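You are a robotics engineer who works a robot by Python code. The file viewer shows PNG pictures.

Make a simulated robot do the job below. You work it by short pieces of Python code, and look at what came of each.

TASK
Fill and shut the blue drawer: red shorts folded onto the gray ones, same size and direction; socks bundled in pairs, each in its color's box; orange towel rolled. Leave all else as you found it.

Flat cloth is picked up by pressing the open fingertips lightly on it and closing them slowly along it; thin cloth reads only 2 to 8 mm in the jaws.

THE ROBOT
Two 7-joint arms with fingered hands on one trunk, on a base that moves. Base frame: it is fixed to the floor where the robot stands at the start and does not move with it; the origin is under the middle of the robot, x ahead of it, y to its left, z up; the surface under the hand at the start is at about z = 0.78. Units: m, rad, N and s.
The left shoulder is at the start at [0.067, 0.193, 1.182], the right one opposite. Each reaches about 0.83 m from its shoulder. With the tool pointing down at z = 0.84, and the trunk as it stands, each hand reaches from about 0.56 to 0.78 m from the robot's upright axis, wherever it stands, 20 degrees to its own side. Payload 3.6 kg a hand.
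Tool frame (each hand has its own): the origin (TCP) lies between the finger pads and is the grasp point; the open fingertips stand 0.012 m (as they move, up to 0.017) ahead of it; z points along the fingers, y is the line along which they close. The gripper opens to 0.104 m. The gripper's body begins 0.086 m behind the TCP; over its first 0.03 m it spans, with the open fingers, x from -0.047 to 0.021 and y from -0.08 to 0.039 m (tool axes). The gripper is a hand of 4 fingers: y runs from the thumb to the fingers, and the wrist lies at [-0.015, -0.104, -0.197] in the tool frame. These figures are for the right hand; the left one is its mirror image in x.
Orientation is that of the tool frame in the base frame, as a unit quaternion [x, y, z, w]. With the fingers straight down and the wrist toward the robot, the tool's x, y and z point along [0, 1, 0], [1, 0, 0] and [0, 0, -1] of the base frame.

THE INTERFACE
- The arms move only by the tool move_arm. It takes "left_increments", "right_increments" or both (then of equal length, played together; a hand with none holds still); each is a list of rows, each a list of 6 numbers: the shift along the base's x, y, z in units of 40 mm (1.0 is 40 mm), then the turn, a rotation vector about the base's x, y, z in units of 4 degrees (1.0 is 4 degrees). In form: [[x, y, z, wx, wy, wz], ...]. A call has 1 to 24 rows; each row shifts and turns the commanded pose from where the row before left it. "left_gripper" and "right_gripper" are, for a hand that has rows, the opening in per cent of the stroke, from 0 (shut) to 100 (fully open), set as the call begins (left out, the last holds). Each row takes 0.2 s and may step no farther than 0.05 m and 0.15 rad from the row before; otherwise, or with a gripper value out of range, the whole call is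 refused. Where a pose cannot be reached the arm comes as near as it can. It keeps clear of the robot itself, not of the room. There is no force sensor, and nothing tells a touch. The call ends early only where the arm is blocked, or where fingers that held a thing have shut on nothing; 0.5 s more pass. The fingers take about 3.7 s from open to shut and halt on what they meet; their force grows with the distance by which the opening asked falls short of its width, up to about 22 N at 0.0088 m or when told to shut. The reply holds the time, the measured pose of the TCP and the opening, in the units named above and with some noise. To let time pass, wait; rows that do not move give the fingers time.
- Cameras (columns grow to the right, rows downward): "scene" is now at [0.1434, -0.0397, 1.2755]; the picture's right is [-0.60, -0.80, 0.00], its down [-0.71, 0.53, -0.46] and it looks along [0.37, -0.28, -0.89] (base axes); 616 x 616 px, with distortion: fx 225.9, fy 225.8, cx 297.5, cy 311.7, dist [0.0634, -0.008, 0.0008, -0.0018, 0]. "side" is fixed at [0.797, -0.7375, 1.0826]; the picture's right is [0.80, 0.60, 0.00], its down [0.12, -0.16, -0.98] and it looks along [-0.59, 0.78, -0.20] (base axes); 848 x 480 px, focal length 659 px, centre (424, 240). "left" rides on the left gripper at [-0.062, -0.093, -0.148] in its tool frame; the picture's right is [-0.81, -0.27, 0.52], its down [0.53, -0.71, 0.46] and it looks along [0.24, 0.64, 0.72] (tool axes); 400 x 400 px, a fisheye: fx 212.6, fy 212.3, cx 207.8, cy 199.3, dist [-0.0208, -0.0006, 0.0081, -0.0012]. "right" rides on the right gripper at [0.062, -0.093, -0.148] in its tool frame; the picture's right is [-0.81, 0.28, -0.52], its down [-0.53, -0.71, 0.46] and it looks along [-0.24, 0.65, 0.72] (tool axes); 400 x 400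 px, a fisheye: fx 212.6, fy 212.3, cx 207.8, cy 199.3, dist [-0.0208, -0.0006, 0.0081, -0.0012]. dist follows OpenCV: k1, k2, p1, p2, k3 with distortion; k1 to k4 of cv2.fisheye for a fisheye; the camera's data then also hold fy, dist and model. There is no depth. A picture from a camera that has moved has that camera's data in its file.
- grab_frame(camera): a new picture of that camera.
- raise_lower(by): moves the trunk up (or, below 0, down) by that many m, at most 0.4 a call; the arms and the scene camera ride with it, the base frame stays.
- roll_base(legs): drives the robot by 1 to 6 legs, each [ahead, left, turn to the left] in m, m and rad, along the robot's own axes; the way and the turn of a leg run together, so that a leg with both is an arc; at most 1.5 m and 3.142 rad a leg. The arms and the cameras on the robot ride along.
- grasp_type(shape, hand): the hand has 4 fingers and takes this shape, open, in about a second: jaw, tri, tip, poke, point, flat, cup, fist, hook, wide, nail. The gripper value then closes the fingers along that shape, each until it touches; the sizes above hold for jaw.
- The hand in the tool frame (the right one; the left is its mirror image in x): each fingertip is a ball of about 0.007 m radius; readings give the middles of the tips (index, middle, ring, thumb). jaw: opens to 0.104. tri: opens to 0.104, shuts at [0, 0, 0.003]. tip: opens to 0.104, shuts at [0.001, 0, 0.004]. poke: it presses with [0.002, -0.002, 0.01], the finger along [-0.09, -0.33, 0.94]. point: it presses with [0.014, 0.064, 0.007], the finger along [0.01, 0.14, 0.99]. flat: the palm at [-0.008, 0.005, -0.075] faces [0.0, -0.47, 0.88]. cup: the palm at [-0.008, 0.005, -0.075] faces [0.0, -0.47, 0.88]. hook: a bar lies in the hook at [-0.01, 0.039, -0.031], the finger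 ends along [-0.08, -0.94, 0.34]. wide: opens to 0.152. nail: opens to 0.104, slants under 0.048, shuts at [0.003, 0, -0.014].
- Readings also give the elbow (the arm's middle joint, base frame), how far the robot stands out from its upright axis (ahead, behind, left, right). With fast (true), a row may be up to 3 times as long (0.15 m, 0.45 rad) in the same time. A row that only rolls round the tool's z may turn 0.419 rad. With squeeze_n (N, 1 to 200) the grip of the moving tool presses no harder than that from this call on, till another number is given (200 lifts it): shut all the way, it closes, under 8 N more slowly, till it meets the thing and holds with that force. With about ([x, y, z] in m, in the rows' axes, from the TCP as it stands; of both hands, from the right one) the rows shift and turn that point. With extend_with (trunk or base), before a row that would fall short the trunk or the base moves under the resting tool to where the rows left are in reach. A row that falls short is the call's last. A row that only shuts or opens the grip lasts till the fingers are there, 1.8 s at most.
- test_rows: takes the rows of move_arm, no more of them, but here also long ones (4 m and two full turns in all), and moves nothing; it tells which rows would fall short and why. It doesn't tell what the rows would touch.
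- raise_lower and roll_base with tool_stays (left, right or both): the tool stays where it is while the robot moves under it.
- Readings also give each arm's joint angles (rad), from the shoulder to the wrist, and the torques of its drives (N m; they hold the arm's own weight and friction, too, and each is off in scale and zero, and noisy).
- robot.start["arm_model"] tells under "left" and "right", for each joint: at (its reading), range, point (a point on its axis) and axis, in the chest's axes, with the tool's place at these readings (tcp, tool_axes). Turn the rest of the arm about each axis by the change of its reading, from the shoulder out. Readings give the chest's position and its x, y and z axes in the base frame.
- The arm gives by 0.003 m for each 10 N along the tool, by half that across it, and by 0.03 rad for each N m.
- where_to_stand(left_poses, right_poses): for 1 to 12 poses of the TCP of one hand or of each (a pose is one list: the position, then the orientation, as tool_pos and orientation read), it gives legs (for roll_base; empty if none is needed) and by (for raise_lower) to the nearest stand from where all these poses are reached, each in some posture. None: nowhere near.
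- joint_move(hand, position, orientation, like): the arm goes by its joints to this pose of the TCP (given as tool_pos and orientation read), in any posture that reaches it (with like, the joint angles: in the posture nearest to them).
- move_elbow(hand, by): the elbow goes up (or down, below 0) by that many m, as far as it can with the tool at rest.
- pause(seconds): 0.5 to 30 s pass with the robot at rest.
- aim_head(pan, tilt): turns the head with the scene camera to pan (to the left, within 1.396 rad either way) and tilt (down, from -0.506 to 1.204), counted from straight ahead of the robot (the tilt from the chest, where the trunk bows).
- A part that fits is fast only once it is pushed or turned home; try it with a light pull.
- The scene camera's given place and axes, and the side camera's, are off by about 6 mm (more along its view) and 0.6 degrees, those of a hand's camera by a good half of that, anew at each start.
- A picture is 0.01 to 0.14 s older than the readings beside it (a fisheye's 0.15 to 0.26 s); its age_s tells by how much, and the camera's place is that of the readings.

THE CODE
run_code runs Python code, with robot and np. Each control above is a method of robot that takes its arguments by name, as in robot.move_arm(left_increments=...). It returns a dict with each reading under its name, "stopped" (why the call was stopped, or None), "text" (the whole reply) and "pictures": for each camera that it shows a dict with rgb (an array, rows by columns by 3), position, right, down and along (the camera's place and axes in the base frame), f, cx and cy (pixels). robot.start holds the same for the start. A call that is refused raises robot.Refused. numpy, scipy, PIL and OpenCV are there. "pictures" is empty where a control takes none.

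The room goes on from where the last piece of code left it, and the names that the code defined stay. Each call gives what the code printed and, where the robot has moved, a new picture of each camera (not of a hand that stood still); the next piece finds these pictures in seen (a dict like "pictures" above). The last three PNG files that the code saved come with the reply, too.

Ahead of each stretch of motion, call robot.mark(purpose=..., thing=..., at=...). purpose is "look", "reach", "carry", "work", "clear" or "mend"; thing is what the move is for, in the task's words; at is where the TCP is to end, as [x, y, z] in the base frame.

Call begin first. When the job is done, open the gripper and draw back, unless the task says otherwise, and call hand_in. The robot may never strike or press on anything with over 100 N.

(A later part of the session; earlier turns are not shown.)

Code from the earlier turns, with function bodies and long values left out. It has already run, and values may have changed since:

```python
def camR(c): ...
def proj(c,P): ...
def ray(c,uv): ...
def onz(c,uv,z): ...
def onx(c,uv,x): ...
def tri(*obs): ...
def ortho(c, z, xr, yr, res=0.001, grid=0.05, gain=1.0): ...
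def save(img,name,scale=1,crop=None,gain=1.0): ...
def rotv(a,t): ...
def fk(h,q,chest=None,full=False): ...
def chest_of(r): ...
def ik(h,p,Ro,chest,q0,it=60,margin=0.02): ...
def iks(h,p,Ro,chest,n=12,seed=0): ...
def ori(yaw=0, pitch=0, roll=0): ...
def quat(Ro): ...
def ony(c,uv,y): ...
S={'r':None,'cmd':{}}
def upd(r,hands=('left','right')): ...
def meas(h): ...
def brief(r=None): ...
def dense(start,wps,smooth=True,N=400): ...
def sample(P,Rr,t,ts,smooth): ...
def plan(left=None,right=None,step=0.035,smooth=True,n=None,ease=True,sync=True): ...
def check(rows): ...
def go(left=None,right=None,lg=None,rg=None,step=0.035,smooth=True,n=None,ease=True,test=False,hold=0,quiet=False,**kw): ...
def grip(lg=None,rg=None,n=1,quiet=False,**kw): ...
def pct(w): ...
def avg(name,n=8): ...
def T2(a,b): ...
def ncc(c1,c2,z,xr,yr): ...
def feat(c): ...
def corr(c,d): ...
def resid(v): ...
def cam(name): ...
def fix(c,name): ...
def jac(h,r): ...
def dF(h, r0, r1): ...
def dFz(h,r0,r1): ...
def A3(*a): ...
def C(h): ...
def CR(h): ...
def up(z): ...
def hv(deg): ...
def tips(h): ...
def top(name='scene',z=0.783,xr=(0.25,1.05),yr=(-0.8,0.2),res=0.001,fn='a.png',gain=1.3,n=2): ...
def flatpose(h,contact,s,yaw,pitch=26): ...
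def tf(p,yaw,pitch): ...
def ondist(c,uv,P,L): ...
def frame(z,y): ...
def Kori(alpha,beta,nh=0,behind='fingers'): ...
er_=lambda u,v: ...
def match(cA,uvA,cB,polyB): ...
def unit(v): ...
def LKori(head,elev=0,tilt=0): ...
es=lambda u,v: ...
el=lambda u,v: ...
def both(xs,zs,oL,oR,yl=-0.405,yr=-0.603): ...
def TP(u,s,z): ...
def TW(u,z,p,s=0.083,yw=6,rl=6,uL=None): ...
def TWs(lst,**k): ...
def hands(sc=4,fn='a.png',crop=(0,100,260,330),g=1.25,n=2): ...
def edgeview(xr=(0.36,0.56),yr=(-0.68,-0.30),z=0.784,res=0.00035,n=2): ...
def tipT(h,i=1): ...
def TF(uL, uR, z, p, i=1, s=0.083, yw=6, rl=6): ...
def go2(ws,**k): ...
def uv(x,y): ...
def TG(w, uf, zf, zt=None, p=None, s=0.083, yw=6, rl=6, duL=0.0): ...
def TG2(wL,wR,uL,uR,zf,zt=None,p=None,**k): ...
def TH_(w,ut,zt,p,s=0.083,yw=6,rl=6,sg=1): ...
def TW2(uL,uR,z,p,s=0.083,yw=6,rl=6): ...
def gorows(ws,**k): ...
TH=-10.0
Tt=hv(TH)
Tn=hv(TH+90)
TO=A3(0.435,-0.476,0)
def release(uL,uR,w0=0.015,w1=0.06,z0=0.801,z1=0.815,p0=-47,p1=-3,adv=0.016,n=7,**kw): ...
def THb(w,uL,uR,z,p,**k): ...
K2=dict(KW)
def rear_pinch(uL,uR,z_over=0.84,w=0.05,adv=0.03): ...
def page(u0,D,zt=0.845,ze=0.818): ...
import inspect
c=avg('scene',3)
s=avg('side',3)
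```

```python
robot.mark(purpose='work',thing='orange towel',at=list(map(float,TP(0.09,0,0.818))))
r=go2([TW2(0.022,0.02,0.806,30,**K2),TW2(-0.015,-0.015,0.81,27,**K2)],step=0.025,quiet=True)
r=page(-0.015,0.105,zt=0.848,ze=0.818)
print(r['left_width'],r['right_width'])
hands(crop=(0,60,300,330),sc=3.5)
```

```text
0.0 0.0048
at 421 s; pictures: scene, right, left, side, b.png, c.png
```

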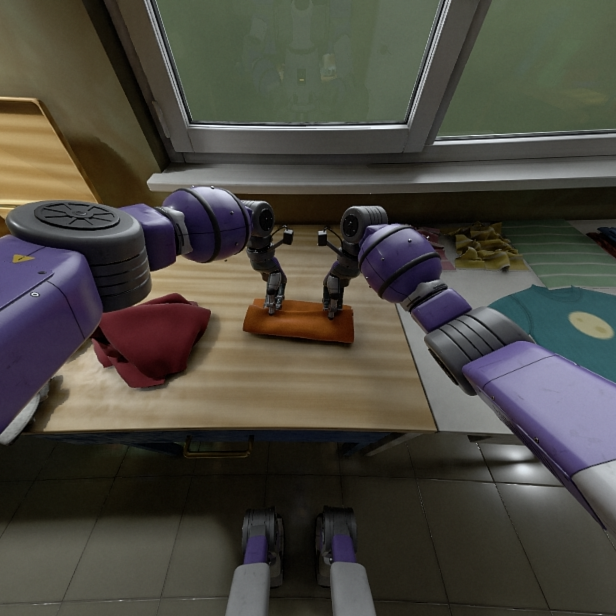

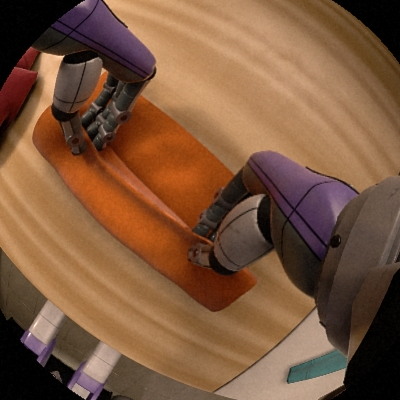

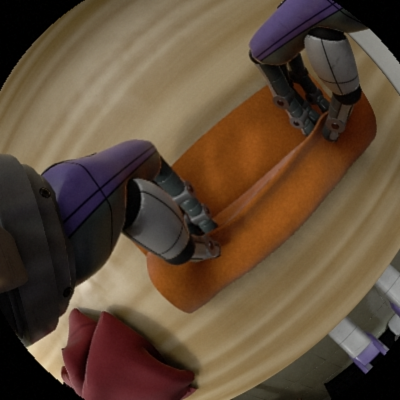

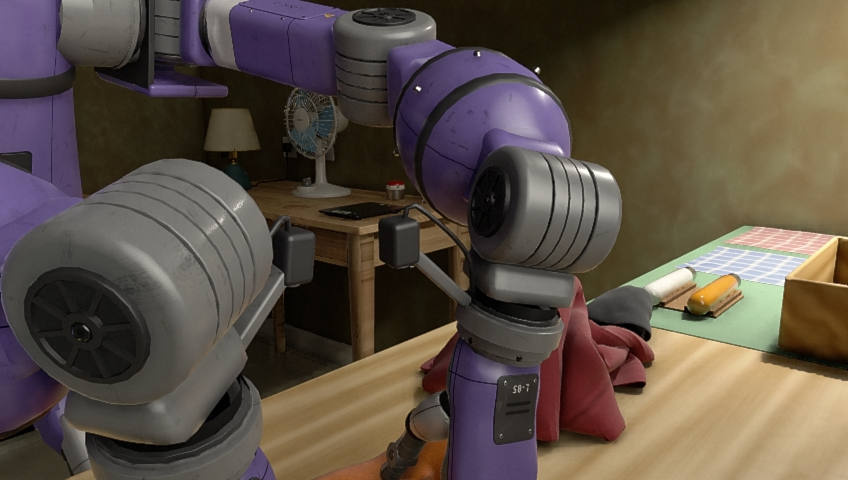

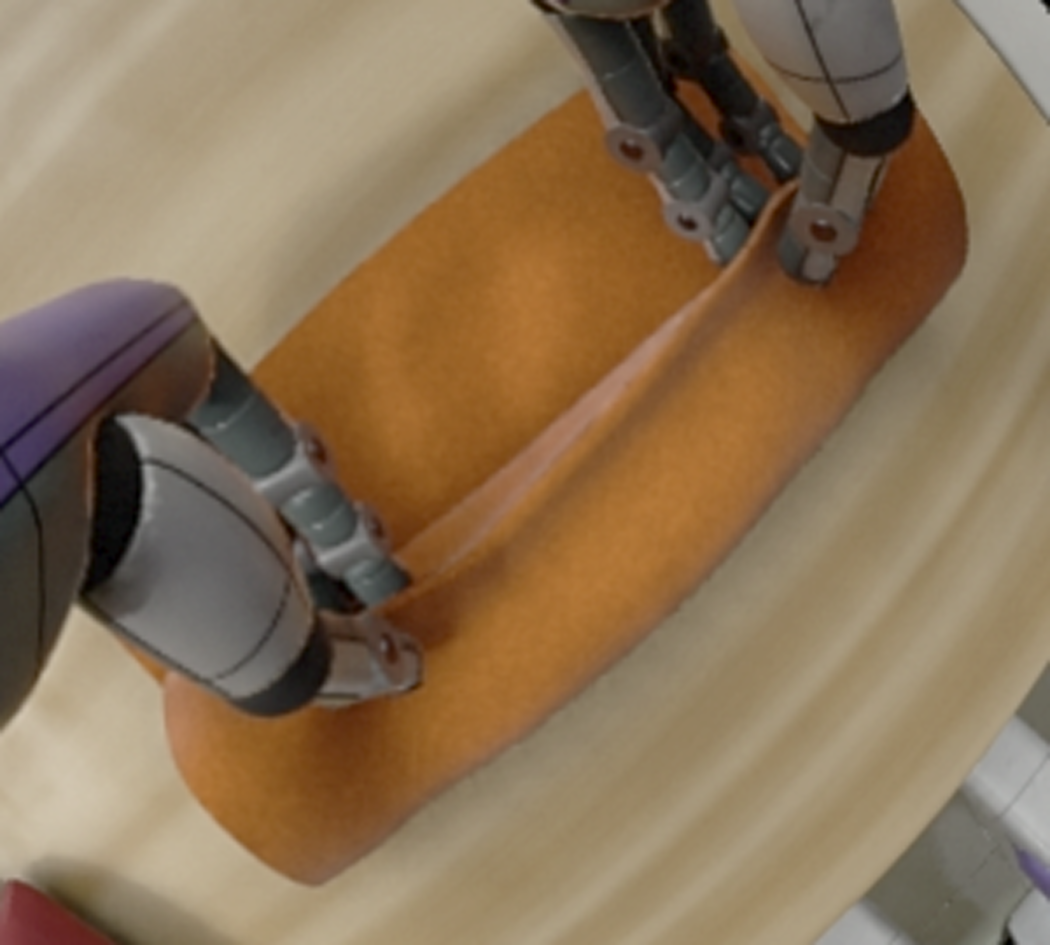

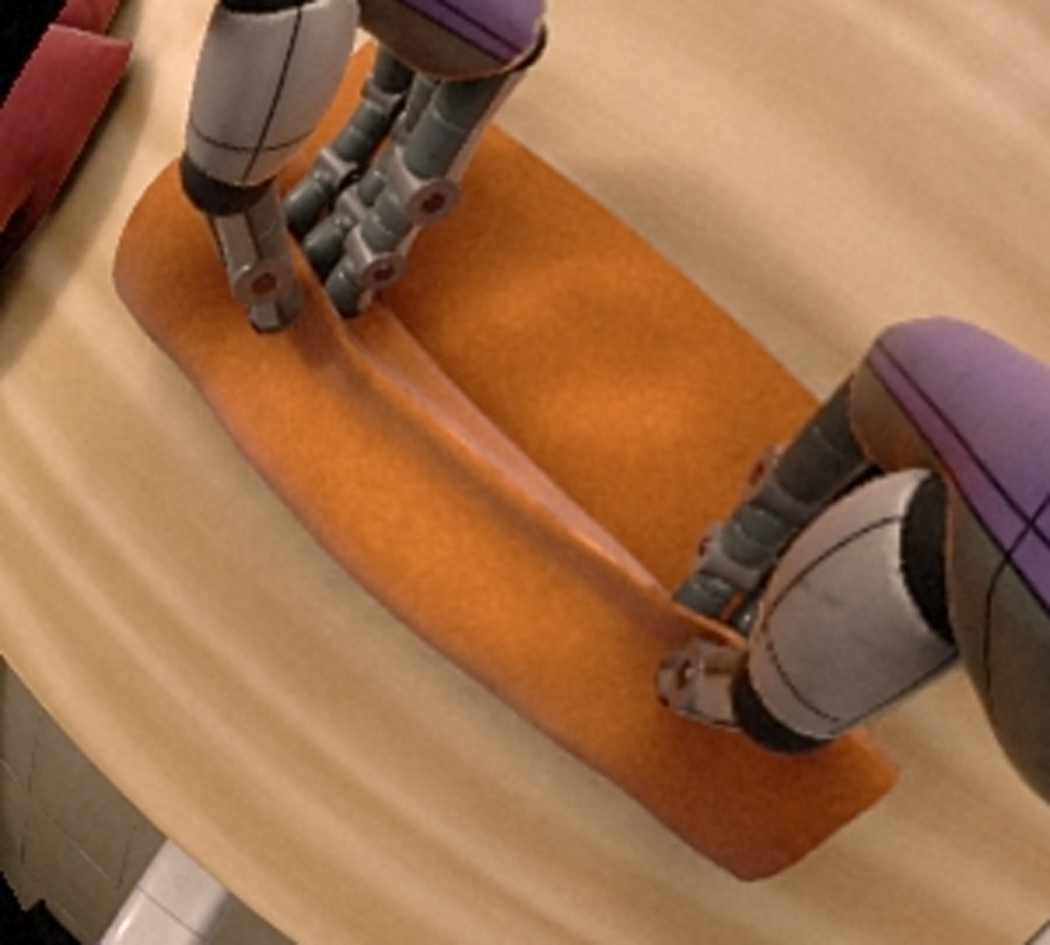

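```python
cl,cr=edgeview(xr=(0.40,0.66),yr=(-0.68,-0.30),z=0.784,res=0.0005)
top('scene',0.795,(0.35,0.75),(-0.72,-0.25),0.0006,'a.png',1.2,3)
print(uv(*C('left')[:2]),uv(*C('right')[:2]),C('left'),C('right'))
```

```text
(np.float64(0.09), np.float64(0.074)) (np.float64(0.09), np.float64(-0.074)) [ 0.53648266 -0.41875256  0.818     ] [ 0.51078273 -0.56450411  0.818     ]
at 421 s; pictures: b.png, a.png
```

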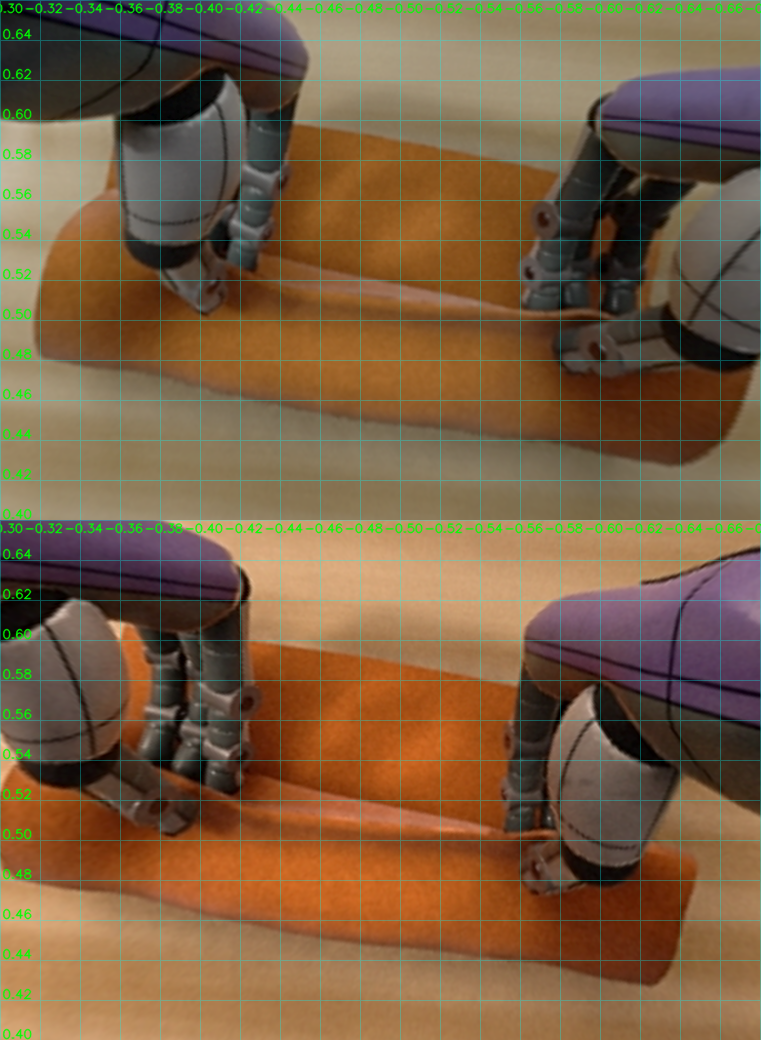

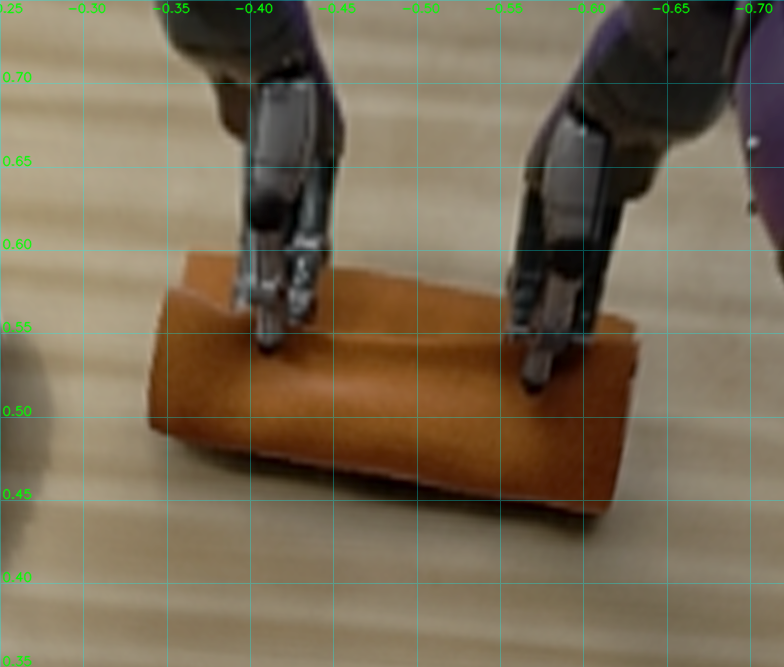

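```python
robot.mark(purpose='work',thing='orange towel',at=list(map(float,TP(0.128,0,0.812))))
r=go2([TW2(0.108,0.11,0.822,-46,**K2),TW2(0.126,0.130,0.812,-45,**K2)],step=0.012,quiet=True)
print(r['left_width'],r['right_width'])
cl,cr=edgeview(xr=(0.42,0.68),yr=(-0.68,-0.30),z=0.784,res=0.0005)
top('scene',0.795,(0.35,0.75),(-0.72,-0.25),0.0006,'a.png',1.2,3)
```

```text
0.0 0.0048
at 422 s; pictures: scene, right, left, side, b.png, a.png
```

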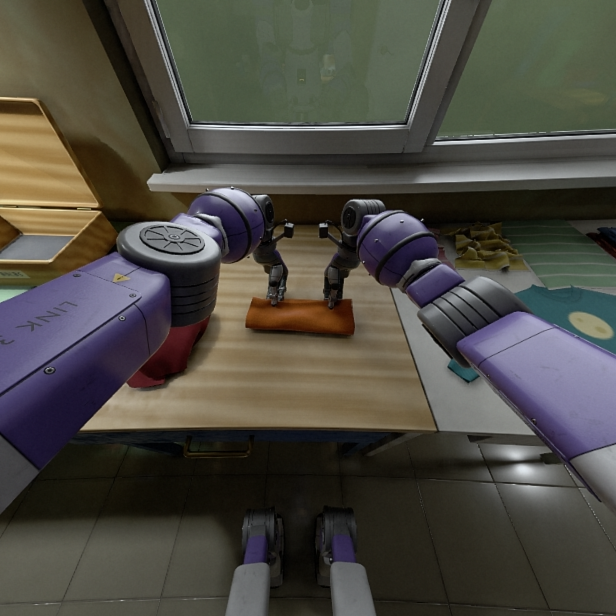

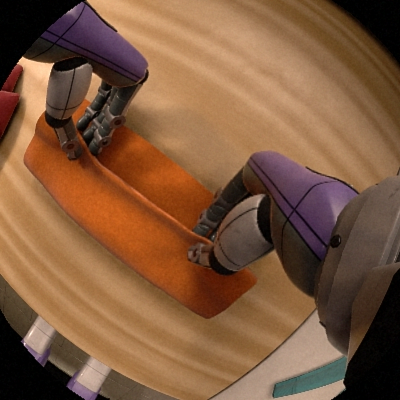

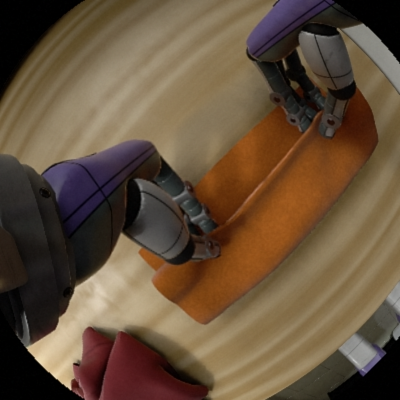

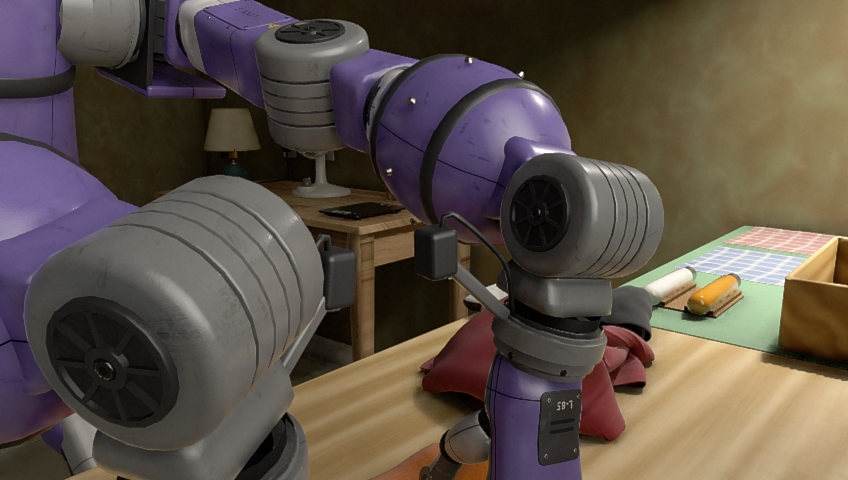

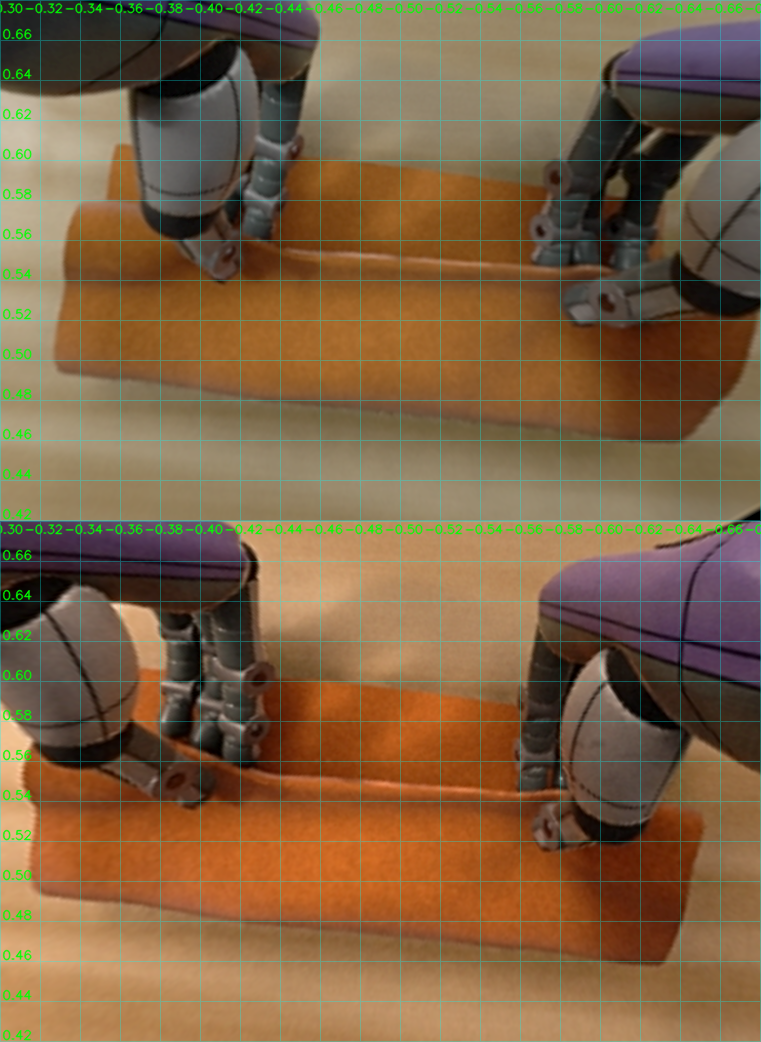

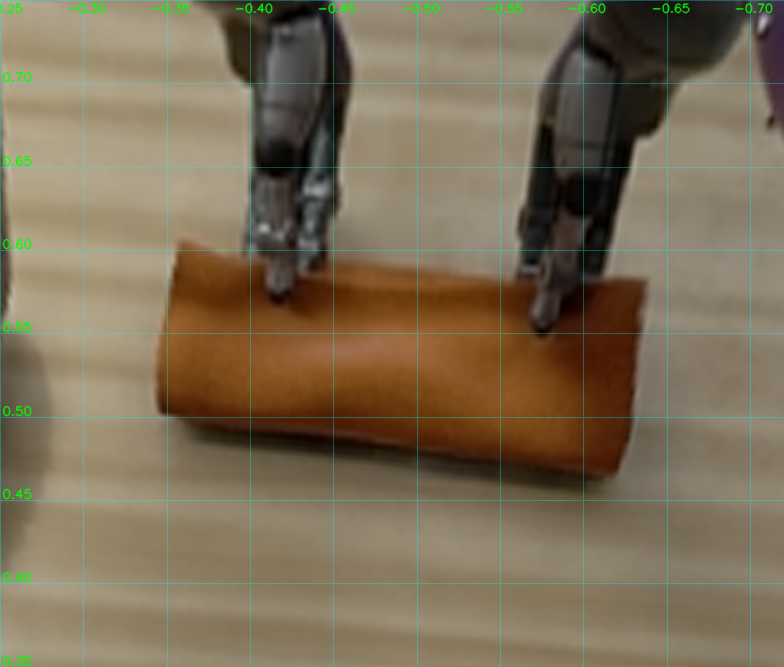

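```python
robot.mark(purpose='clear',thing='orange towel',at=list(map(float,TP(0.15,0,0.855))))
r=release(0.131,0.135,w0=0.009,w1=0.05,z0=0.803,z1=0.846,p0=-45,p1=-8,adv=0.008,n=6,**K2)
cl,cr=edgeview(xr=(0.42,0.68),yr=(-0.68,-0.30),z=0.79,res=0.0005)
top('scene',0.795,(0.35,0.75),(-0.72,-0.25),0.0006,'a.png',1.2,3)
```

```text
at 424 s; pictures: scene, right, left, side, b.png, a.png
```

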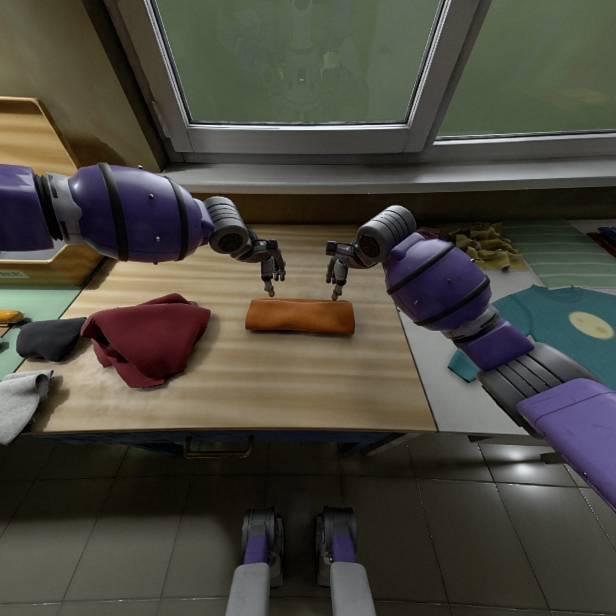

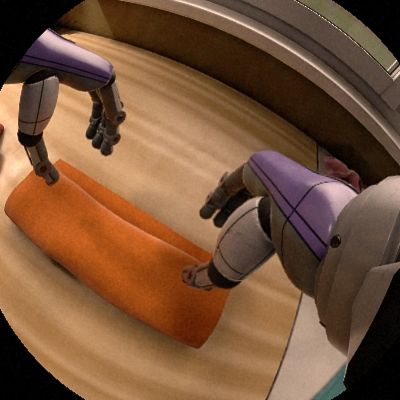

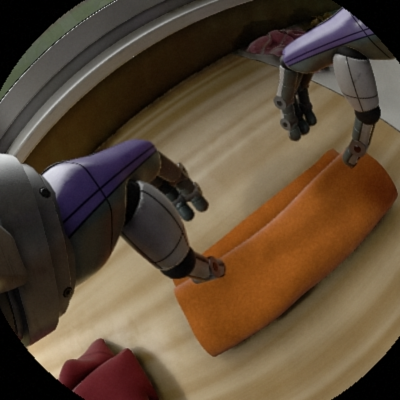

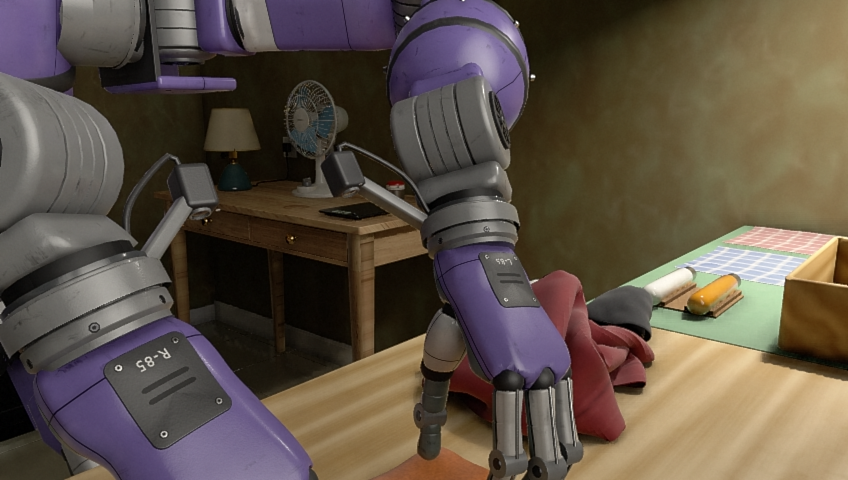

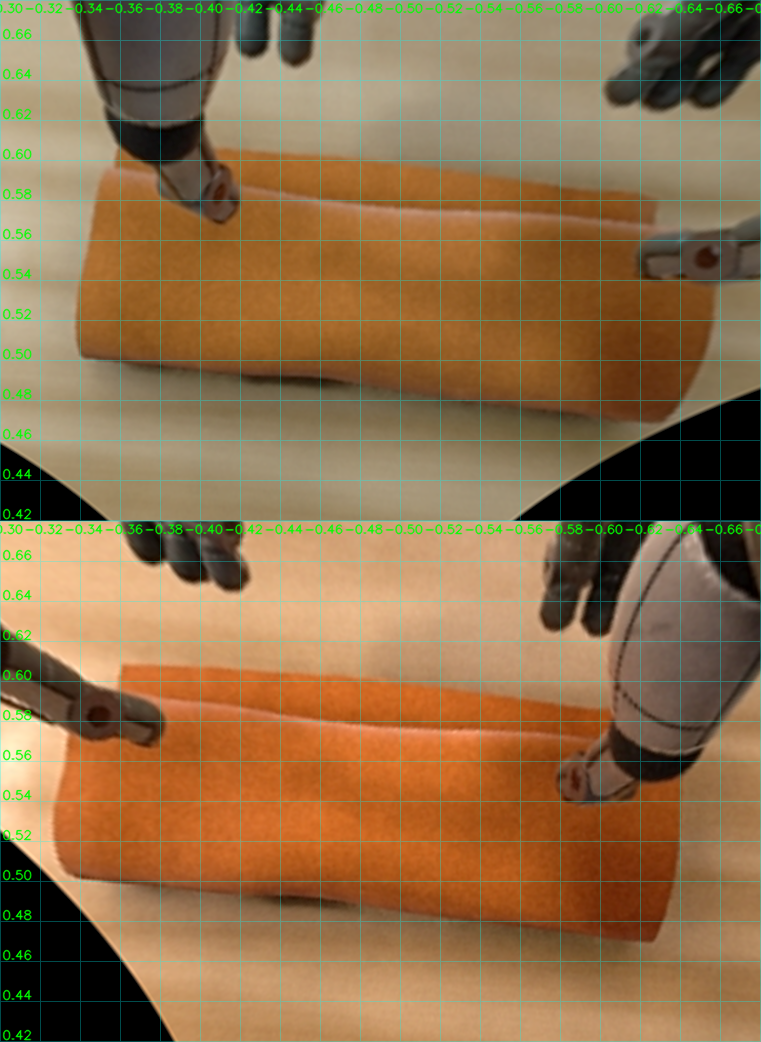

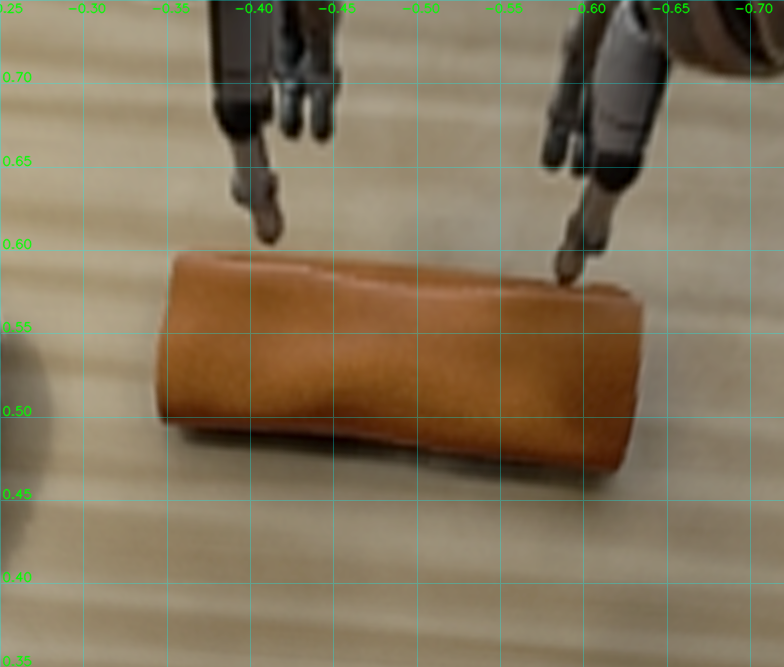

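```python
W=0.104
wp=[TG2(W,W,0.178,0.182,0.85,p=-3,**K2),TG2(W,W,0.163,0.169,0.835,p=1,**K2),TG2(W,W,0.162,0.168,0.7905,zt=0.7895,**K2)]
for w in wp: print(w[0][0],w[1][0])
t=go2(wp,n=8,test=True)
robot.mark(purpose='reach',thing='orange towel',at=list(map(float,TP(0.105,0,0.795))))
r0=S['r']
r=go2(wp,n=9,lg=100,rg=100,quiet=True)
print(dFz('left',r0,r),dFz('right',r0,r),r['left_width'],r['right_width']); print(tips('left'),tips('right'))
hands(crop=(0,100,320,380),sc=3.2)
```

```text
[ 0.56410302 -0.42362278  0.85910733] [ 0.54234232 -0.57006892  0.85910733]
[ 0.54887566 -0.42093778  0.84002305] [ 0.52908458 -0.56773122  0.84002305]
[ 0.54782115 -0.42075184  0.79449883] [ 0.52803007 -0.56754528  0.79449883]
rows 8 every row is in reach
left fingertips at the last pose, as now bent (base frame): [[0.574, -0.437, 0.794], [0.579, -0.421, 0.791], [0.585, -0.405, 0.792], [0.514, -0.412, 0.792]]
right fingertips at the last pose, as now bent (base frame): [[0.56, -0.562, 0.793], [0.56, -0.579, 0.79], [0.559, -0.596, 0.791], [0.495, -0.566, 0.791]]
0.7 -0.9 0.0979 0.095
[[ 0.5962 -0.4448  0.7952]
 [ 0.6039 -0.4295  0.7917]
 [ 0.6103 -0.4134  0.7927]
 [ 0.4884 -0.4043  0.7922]] [[ 0.586  -0.5632  0.7944]
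 [ 0.5863 -0.5801  0.7912]
 [ 0.586  -0.5984  0.7926]
 [ 0.4678 -0.5659  0.7916]]
at 426 s; pictures: scene, right, left, side, b.png, c.png
```

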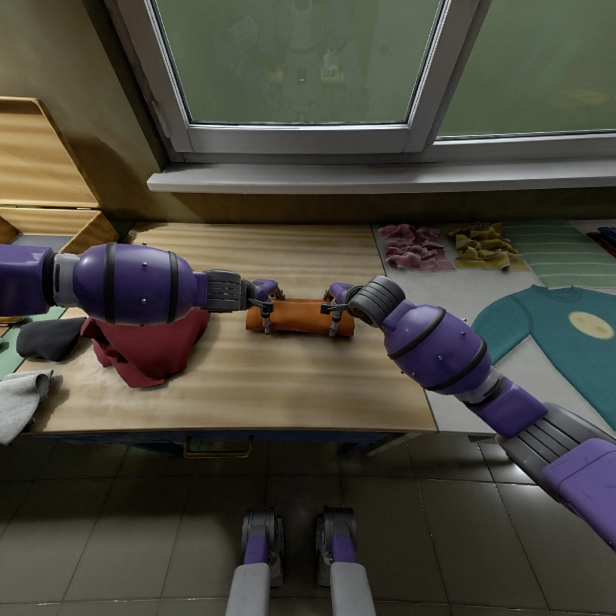

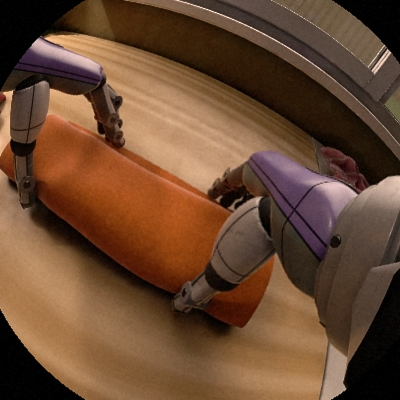

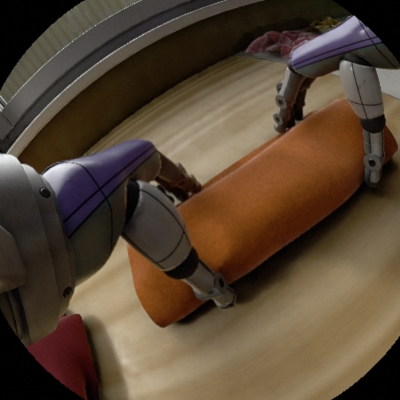

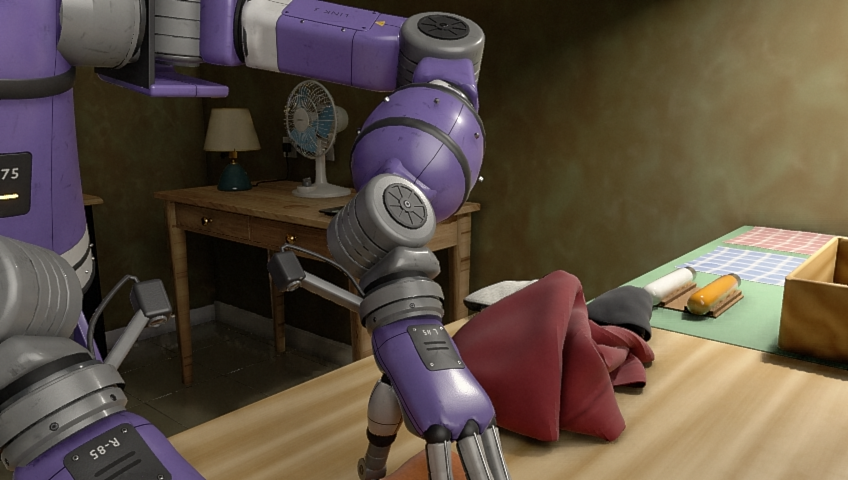

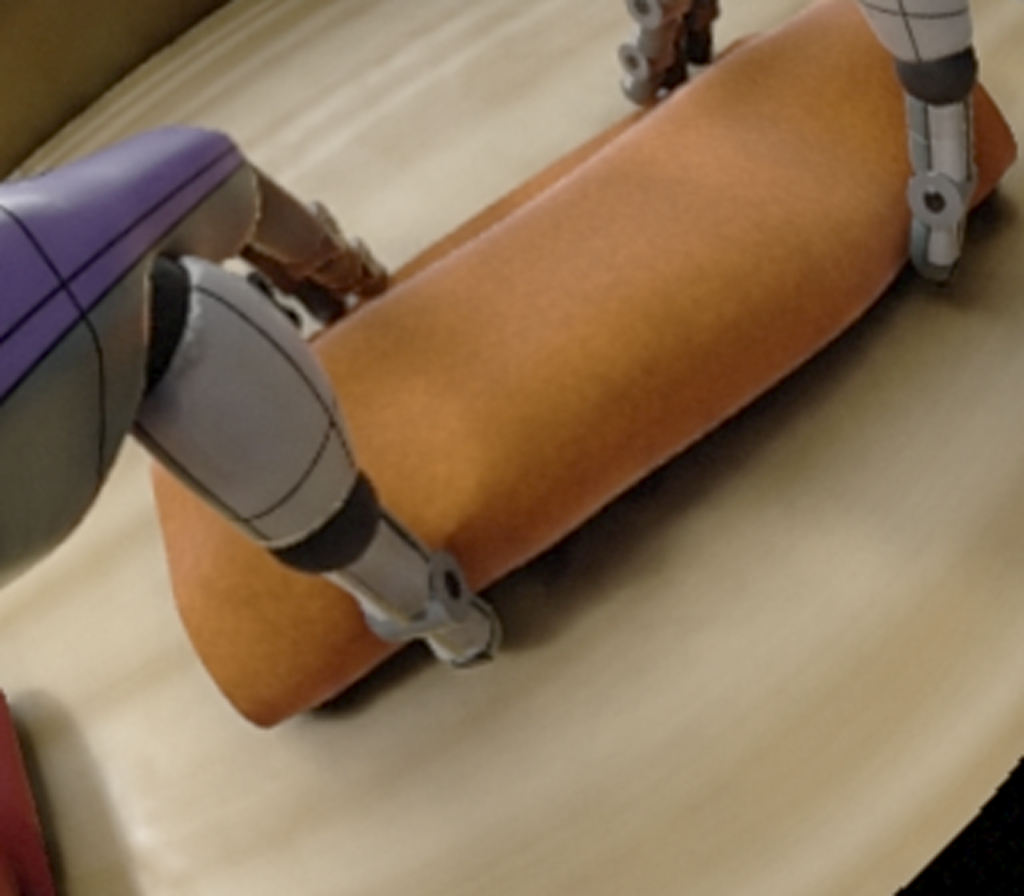

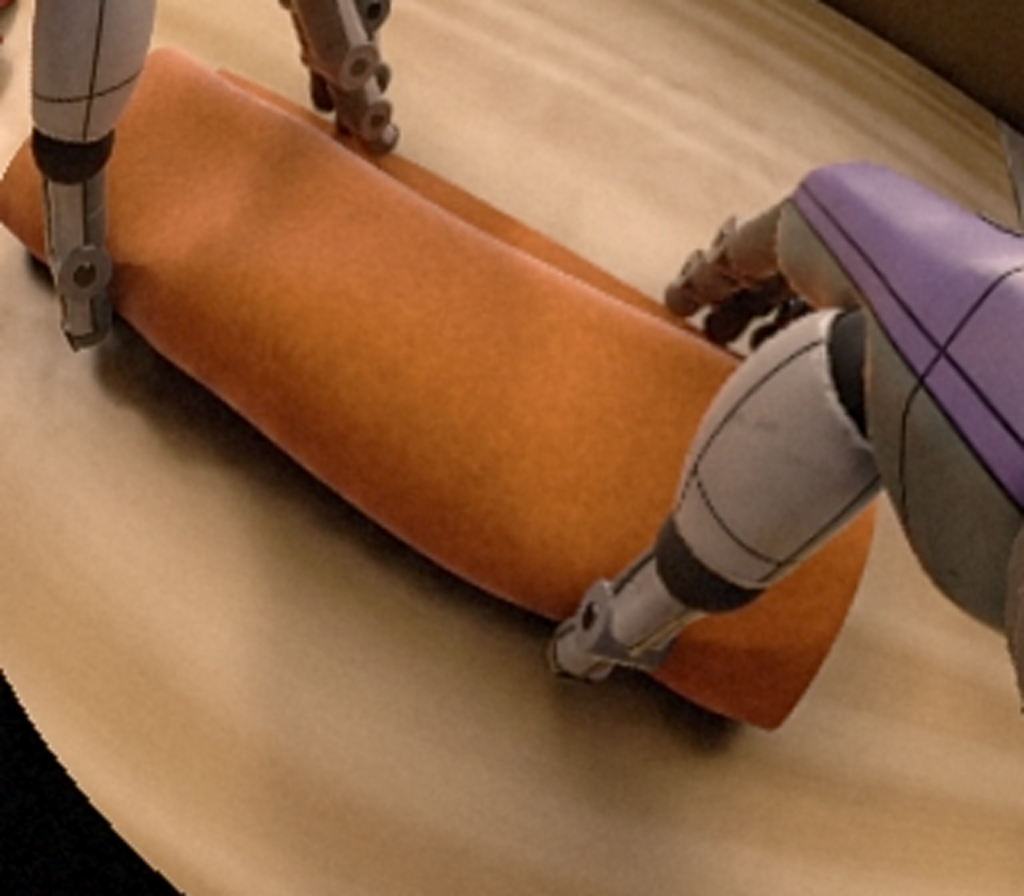

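```python
robot.mark(purpose='work',thing='orange towel',at=list(map(float,TP(0.13,0,0.795))))
ws=[]
for k in range(1,10):
    w=max(0.036,0.098-0.0078*k); ws.append(TG2(w,w,0.162-0.0008*k,0.168-0.001*k,0.7905,zt=0.79,**K2))
r=gorows(ws,left_gripper=pct(0.036),right_gripper=pct(0.036),squeeze_n=5)
print(r['left_width'],r['right_width']); print(tips('left'),tips('right'))
hands(crop=(0,100,320,380),sc=3.2)
```

```text
0.0346 0.0339
[[ 0.5924 -0.4388  0.7952]
 [ 0.5987 -0.4232  0.7932]
 [ 0.6012 -0.4059  0.7924]
 [ 0.5499 -0.4209  0.7922]] [[ 0.5725 -0.5659  0.7949]
 [ 0.5777 -0.583   0.7917]
 [ 0.5693 -0.6004  0.7924]
 [ 0.5282 -0.5696  0.7906]]
at 429 s; pictures: scene, right, left, side, b.png, c.png
```

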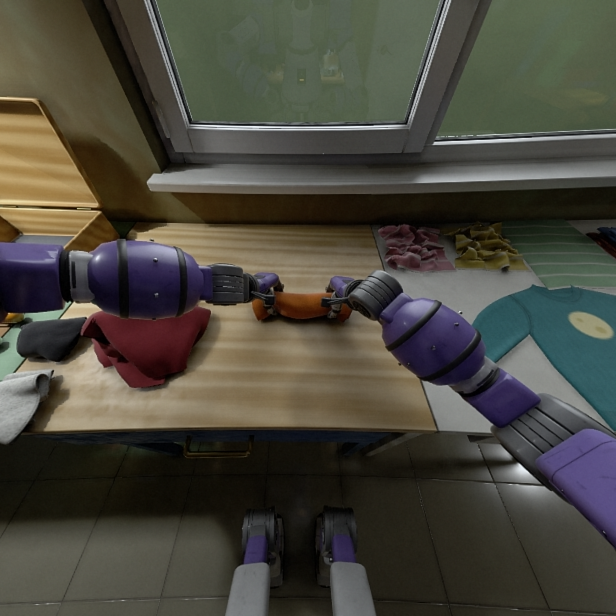

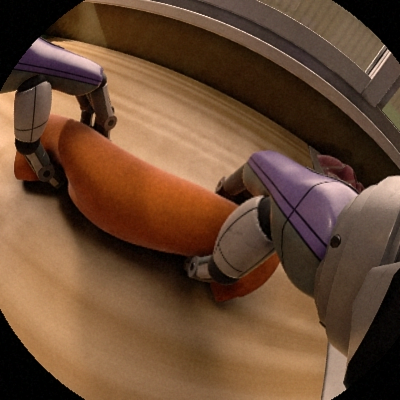

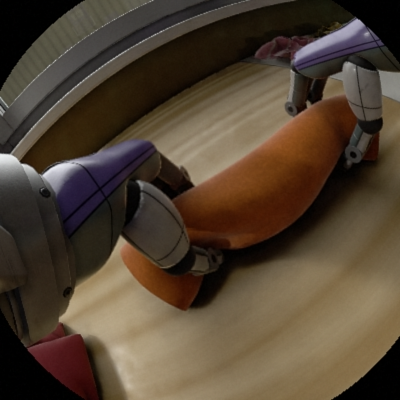

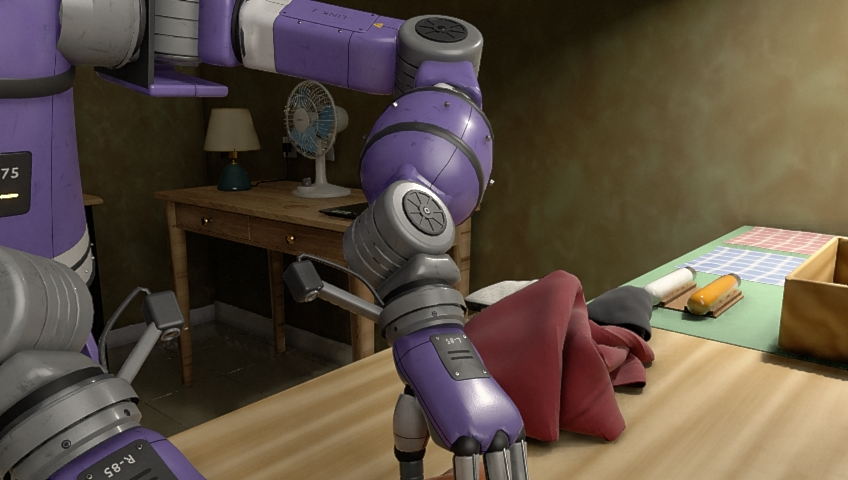

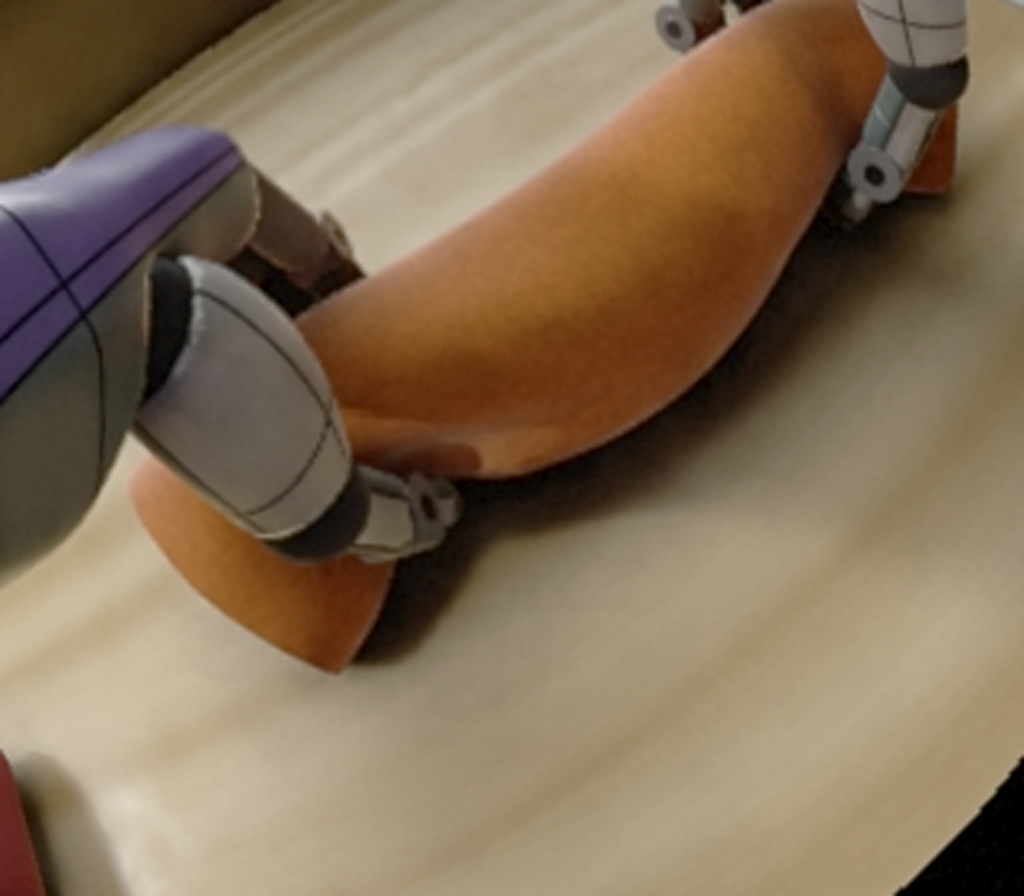

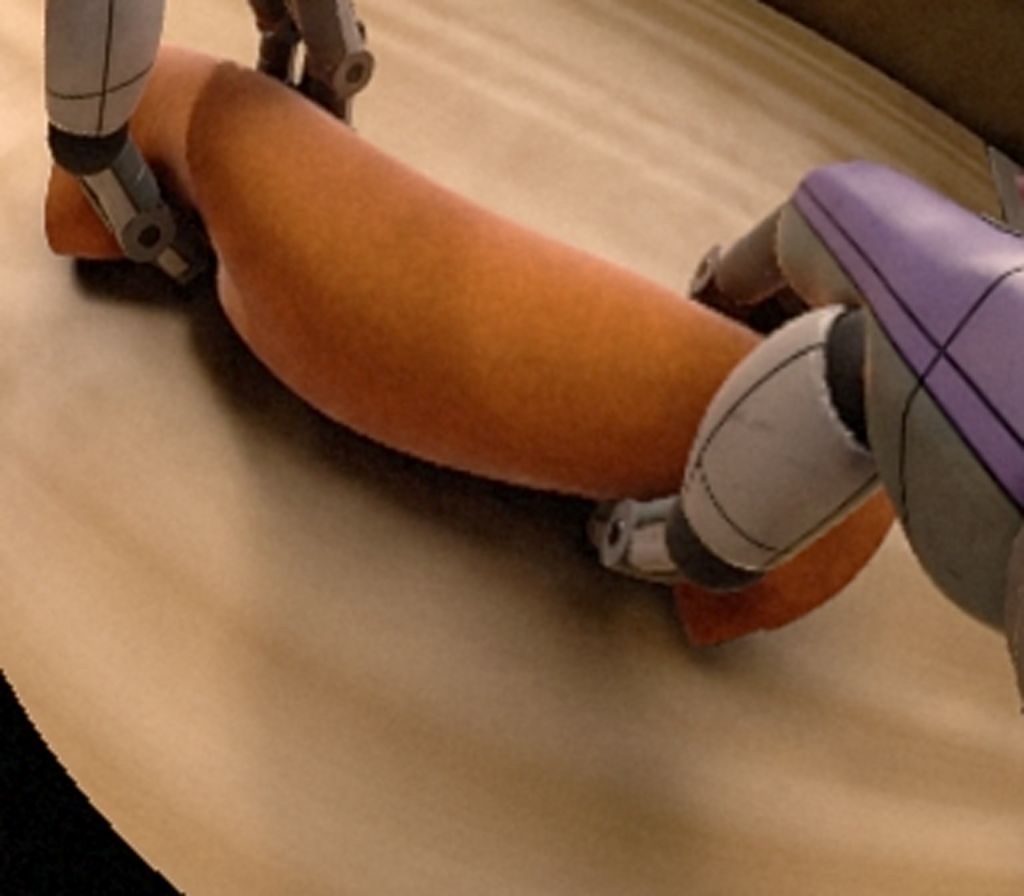

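```python
def setT(th,o):
    global TH,Tt,Tn,TO
    TH=th; Tt=hv(th); Tn=hv(th+90); TO=A3(o[0],o[1],0)
old=(TH,TO.copy())
w0=TW2(0.125,0.128,0.84,4,**K2)
setT(-4,(0.32,-0.65))
wp=[w0,TW2(0.03,0.03,0.855,-12,**K2),TW2(-0.02,-0.02,0.83,-20,**K2),TW2(-0.005,-0.005,0.812,-30,**K2),TW2(0.012,0.012,0.812,-40,**K2)]
for w in wp: print(w[0][0],w[1][0])
t=go2(wp,test=True)
```

```text
[ 0.57095093 -0.42483025  0.84      ] [ 0.54820543 -0.57110274  0.84      ]
[ 0.3550889  -0.57827295  0.855     ] [ 0.34476494 -0.72591243  0.855     ]
[ 0.3052107  -0.57478513  0.83      ] [ 0.29488674 -0.72242461  0.83      ]
[ 0.32017416 -0.57583148  0.812     ] [ 0.3098502  -0.72347096  0.812     ]
[ 0.33713275 -0.57701734  0.812     ] [ 0.32680879 -0.72465682  0.812     ]
rows 14 every row is in reach
left fingertips at the last pose, as now bent (base frame): [[0.348, -0.59, 0.796], [0.353, -0.573, 0.794], [0.355, -0.556, 0.794], [0.315, -0.572, 0.826]]
right fingertips at the last pose, as now bent (base frame): [[0.339, -0.715, 0.798], [0.344, -0.731, 0.792], [0.342, -0.748, 0.796], [0.306, -0.728, 0.826]]
at 429 s; pictures: scene, side
```

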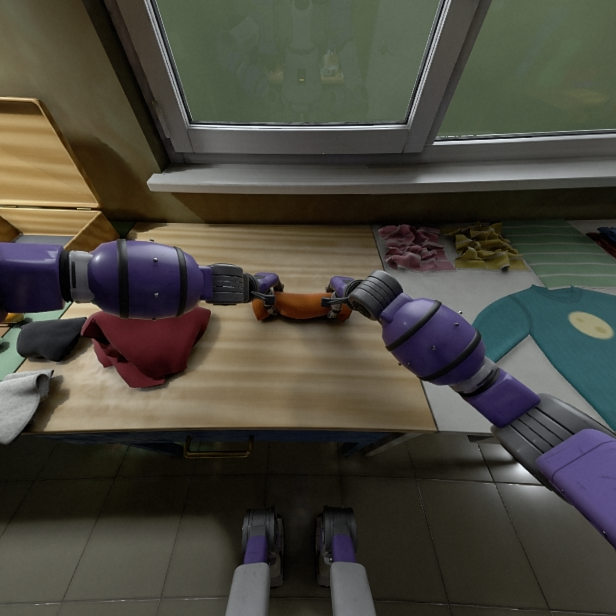

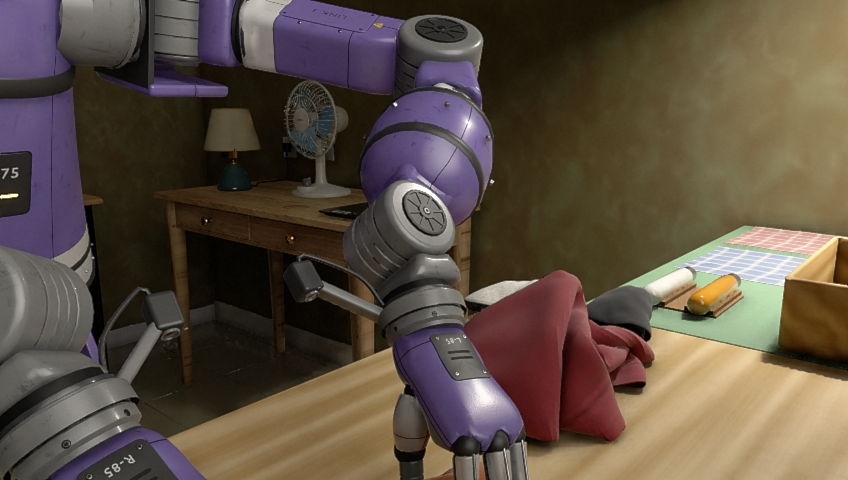

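```python
c=seen['scene']; print(onz(c,(447,367),0.782),onz(c,(468,382),0.782))
robot.mark(purpose='carry',thing='orange towel',at=[0.33,-0.65,0.812])
r=go2(wp,step=0.03,quiet=True)
print(r['left_width'],r['right_width'])
hands(crop=(0,100,320,380),sc=3.2)
```

```text
[ 0.38078301 -0.82459803  0.782     ] [ 0.34496462 -0.85358505  0.782     ]
0.032 0.0336
at 432 s; pictures: scene, right, left, side, b.png, c.png
```

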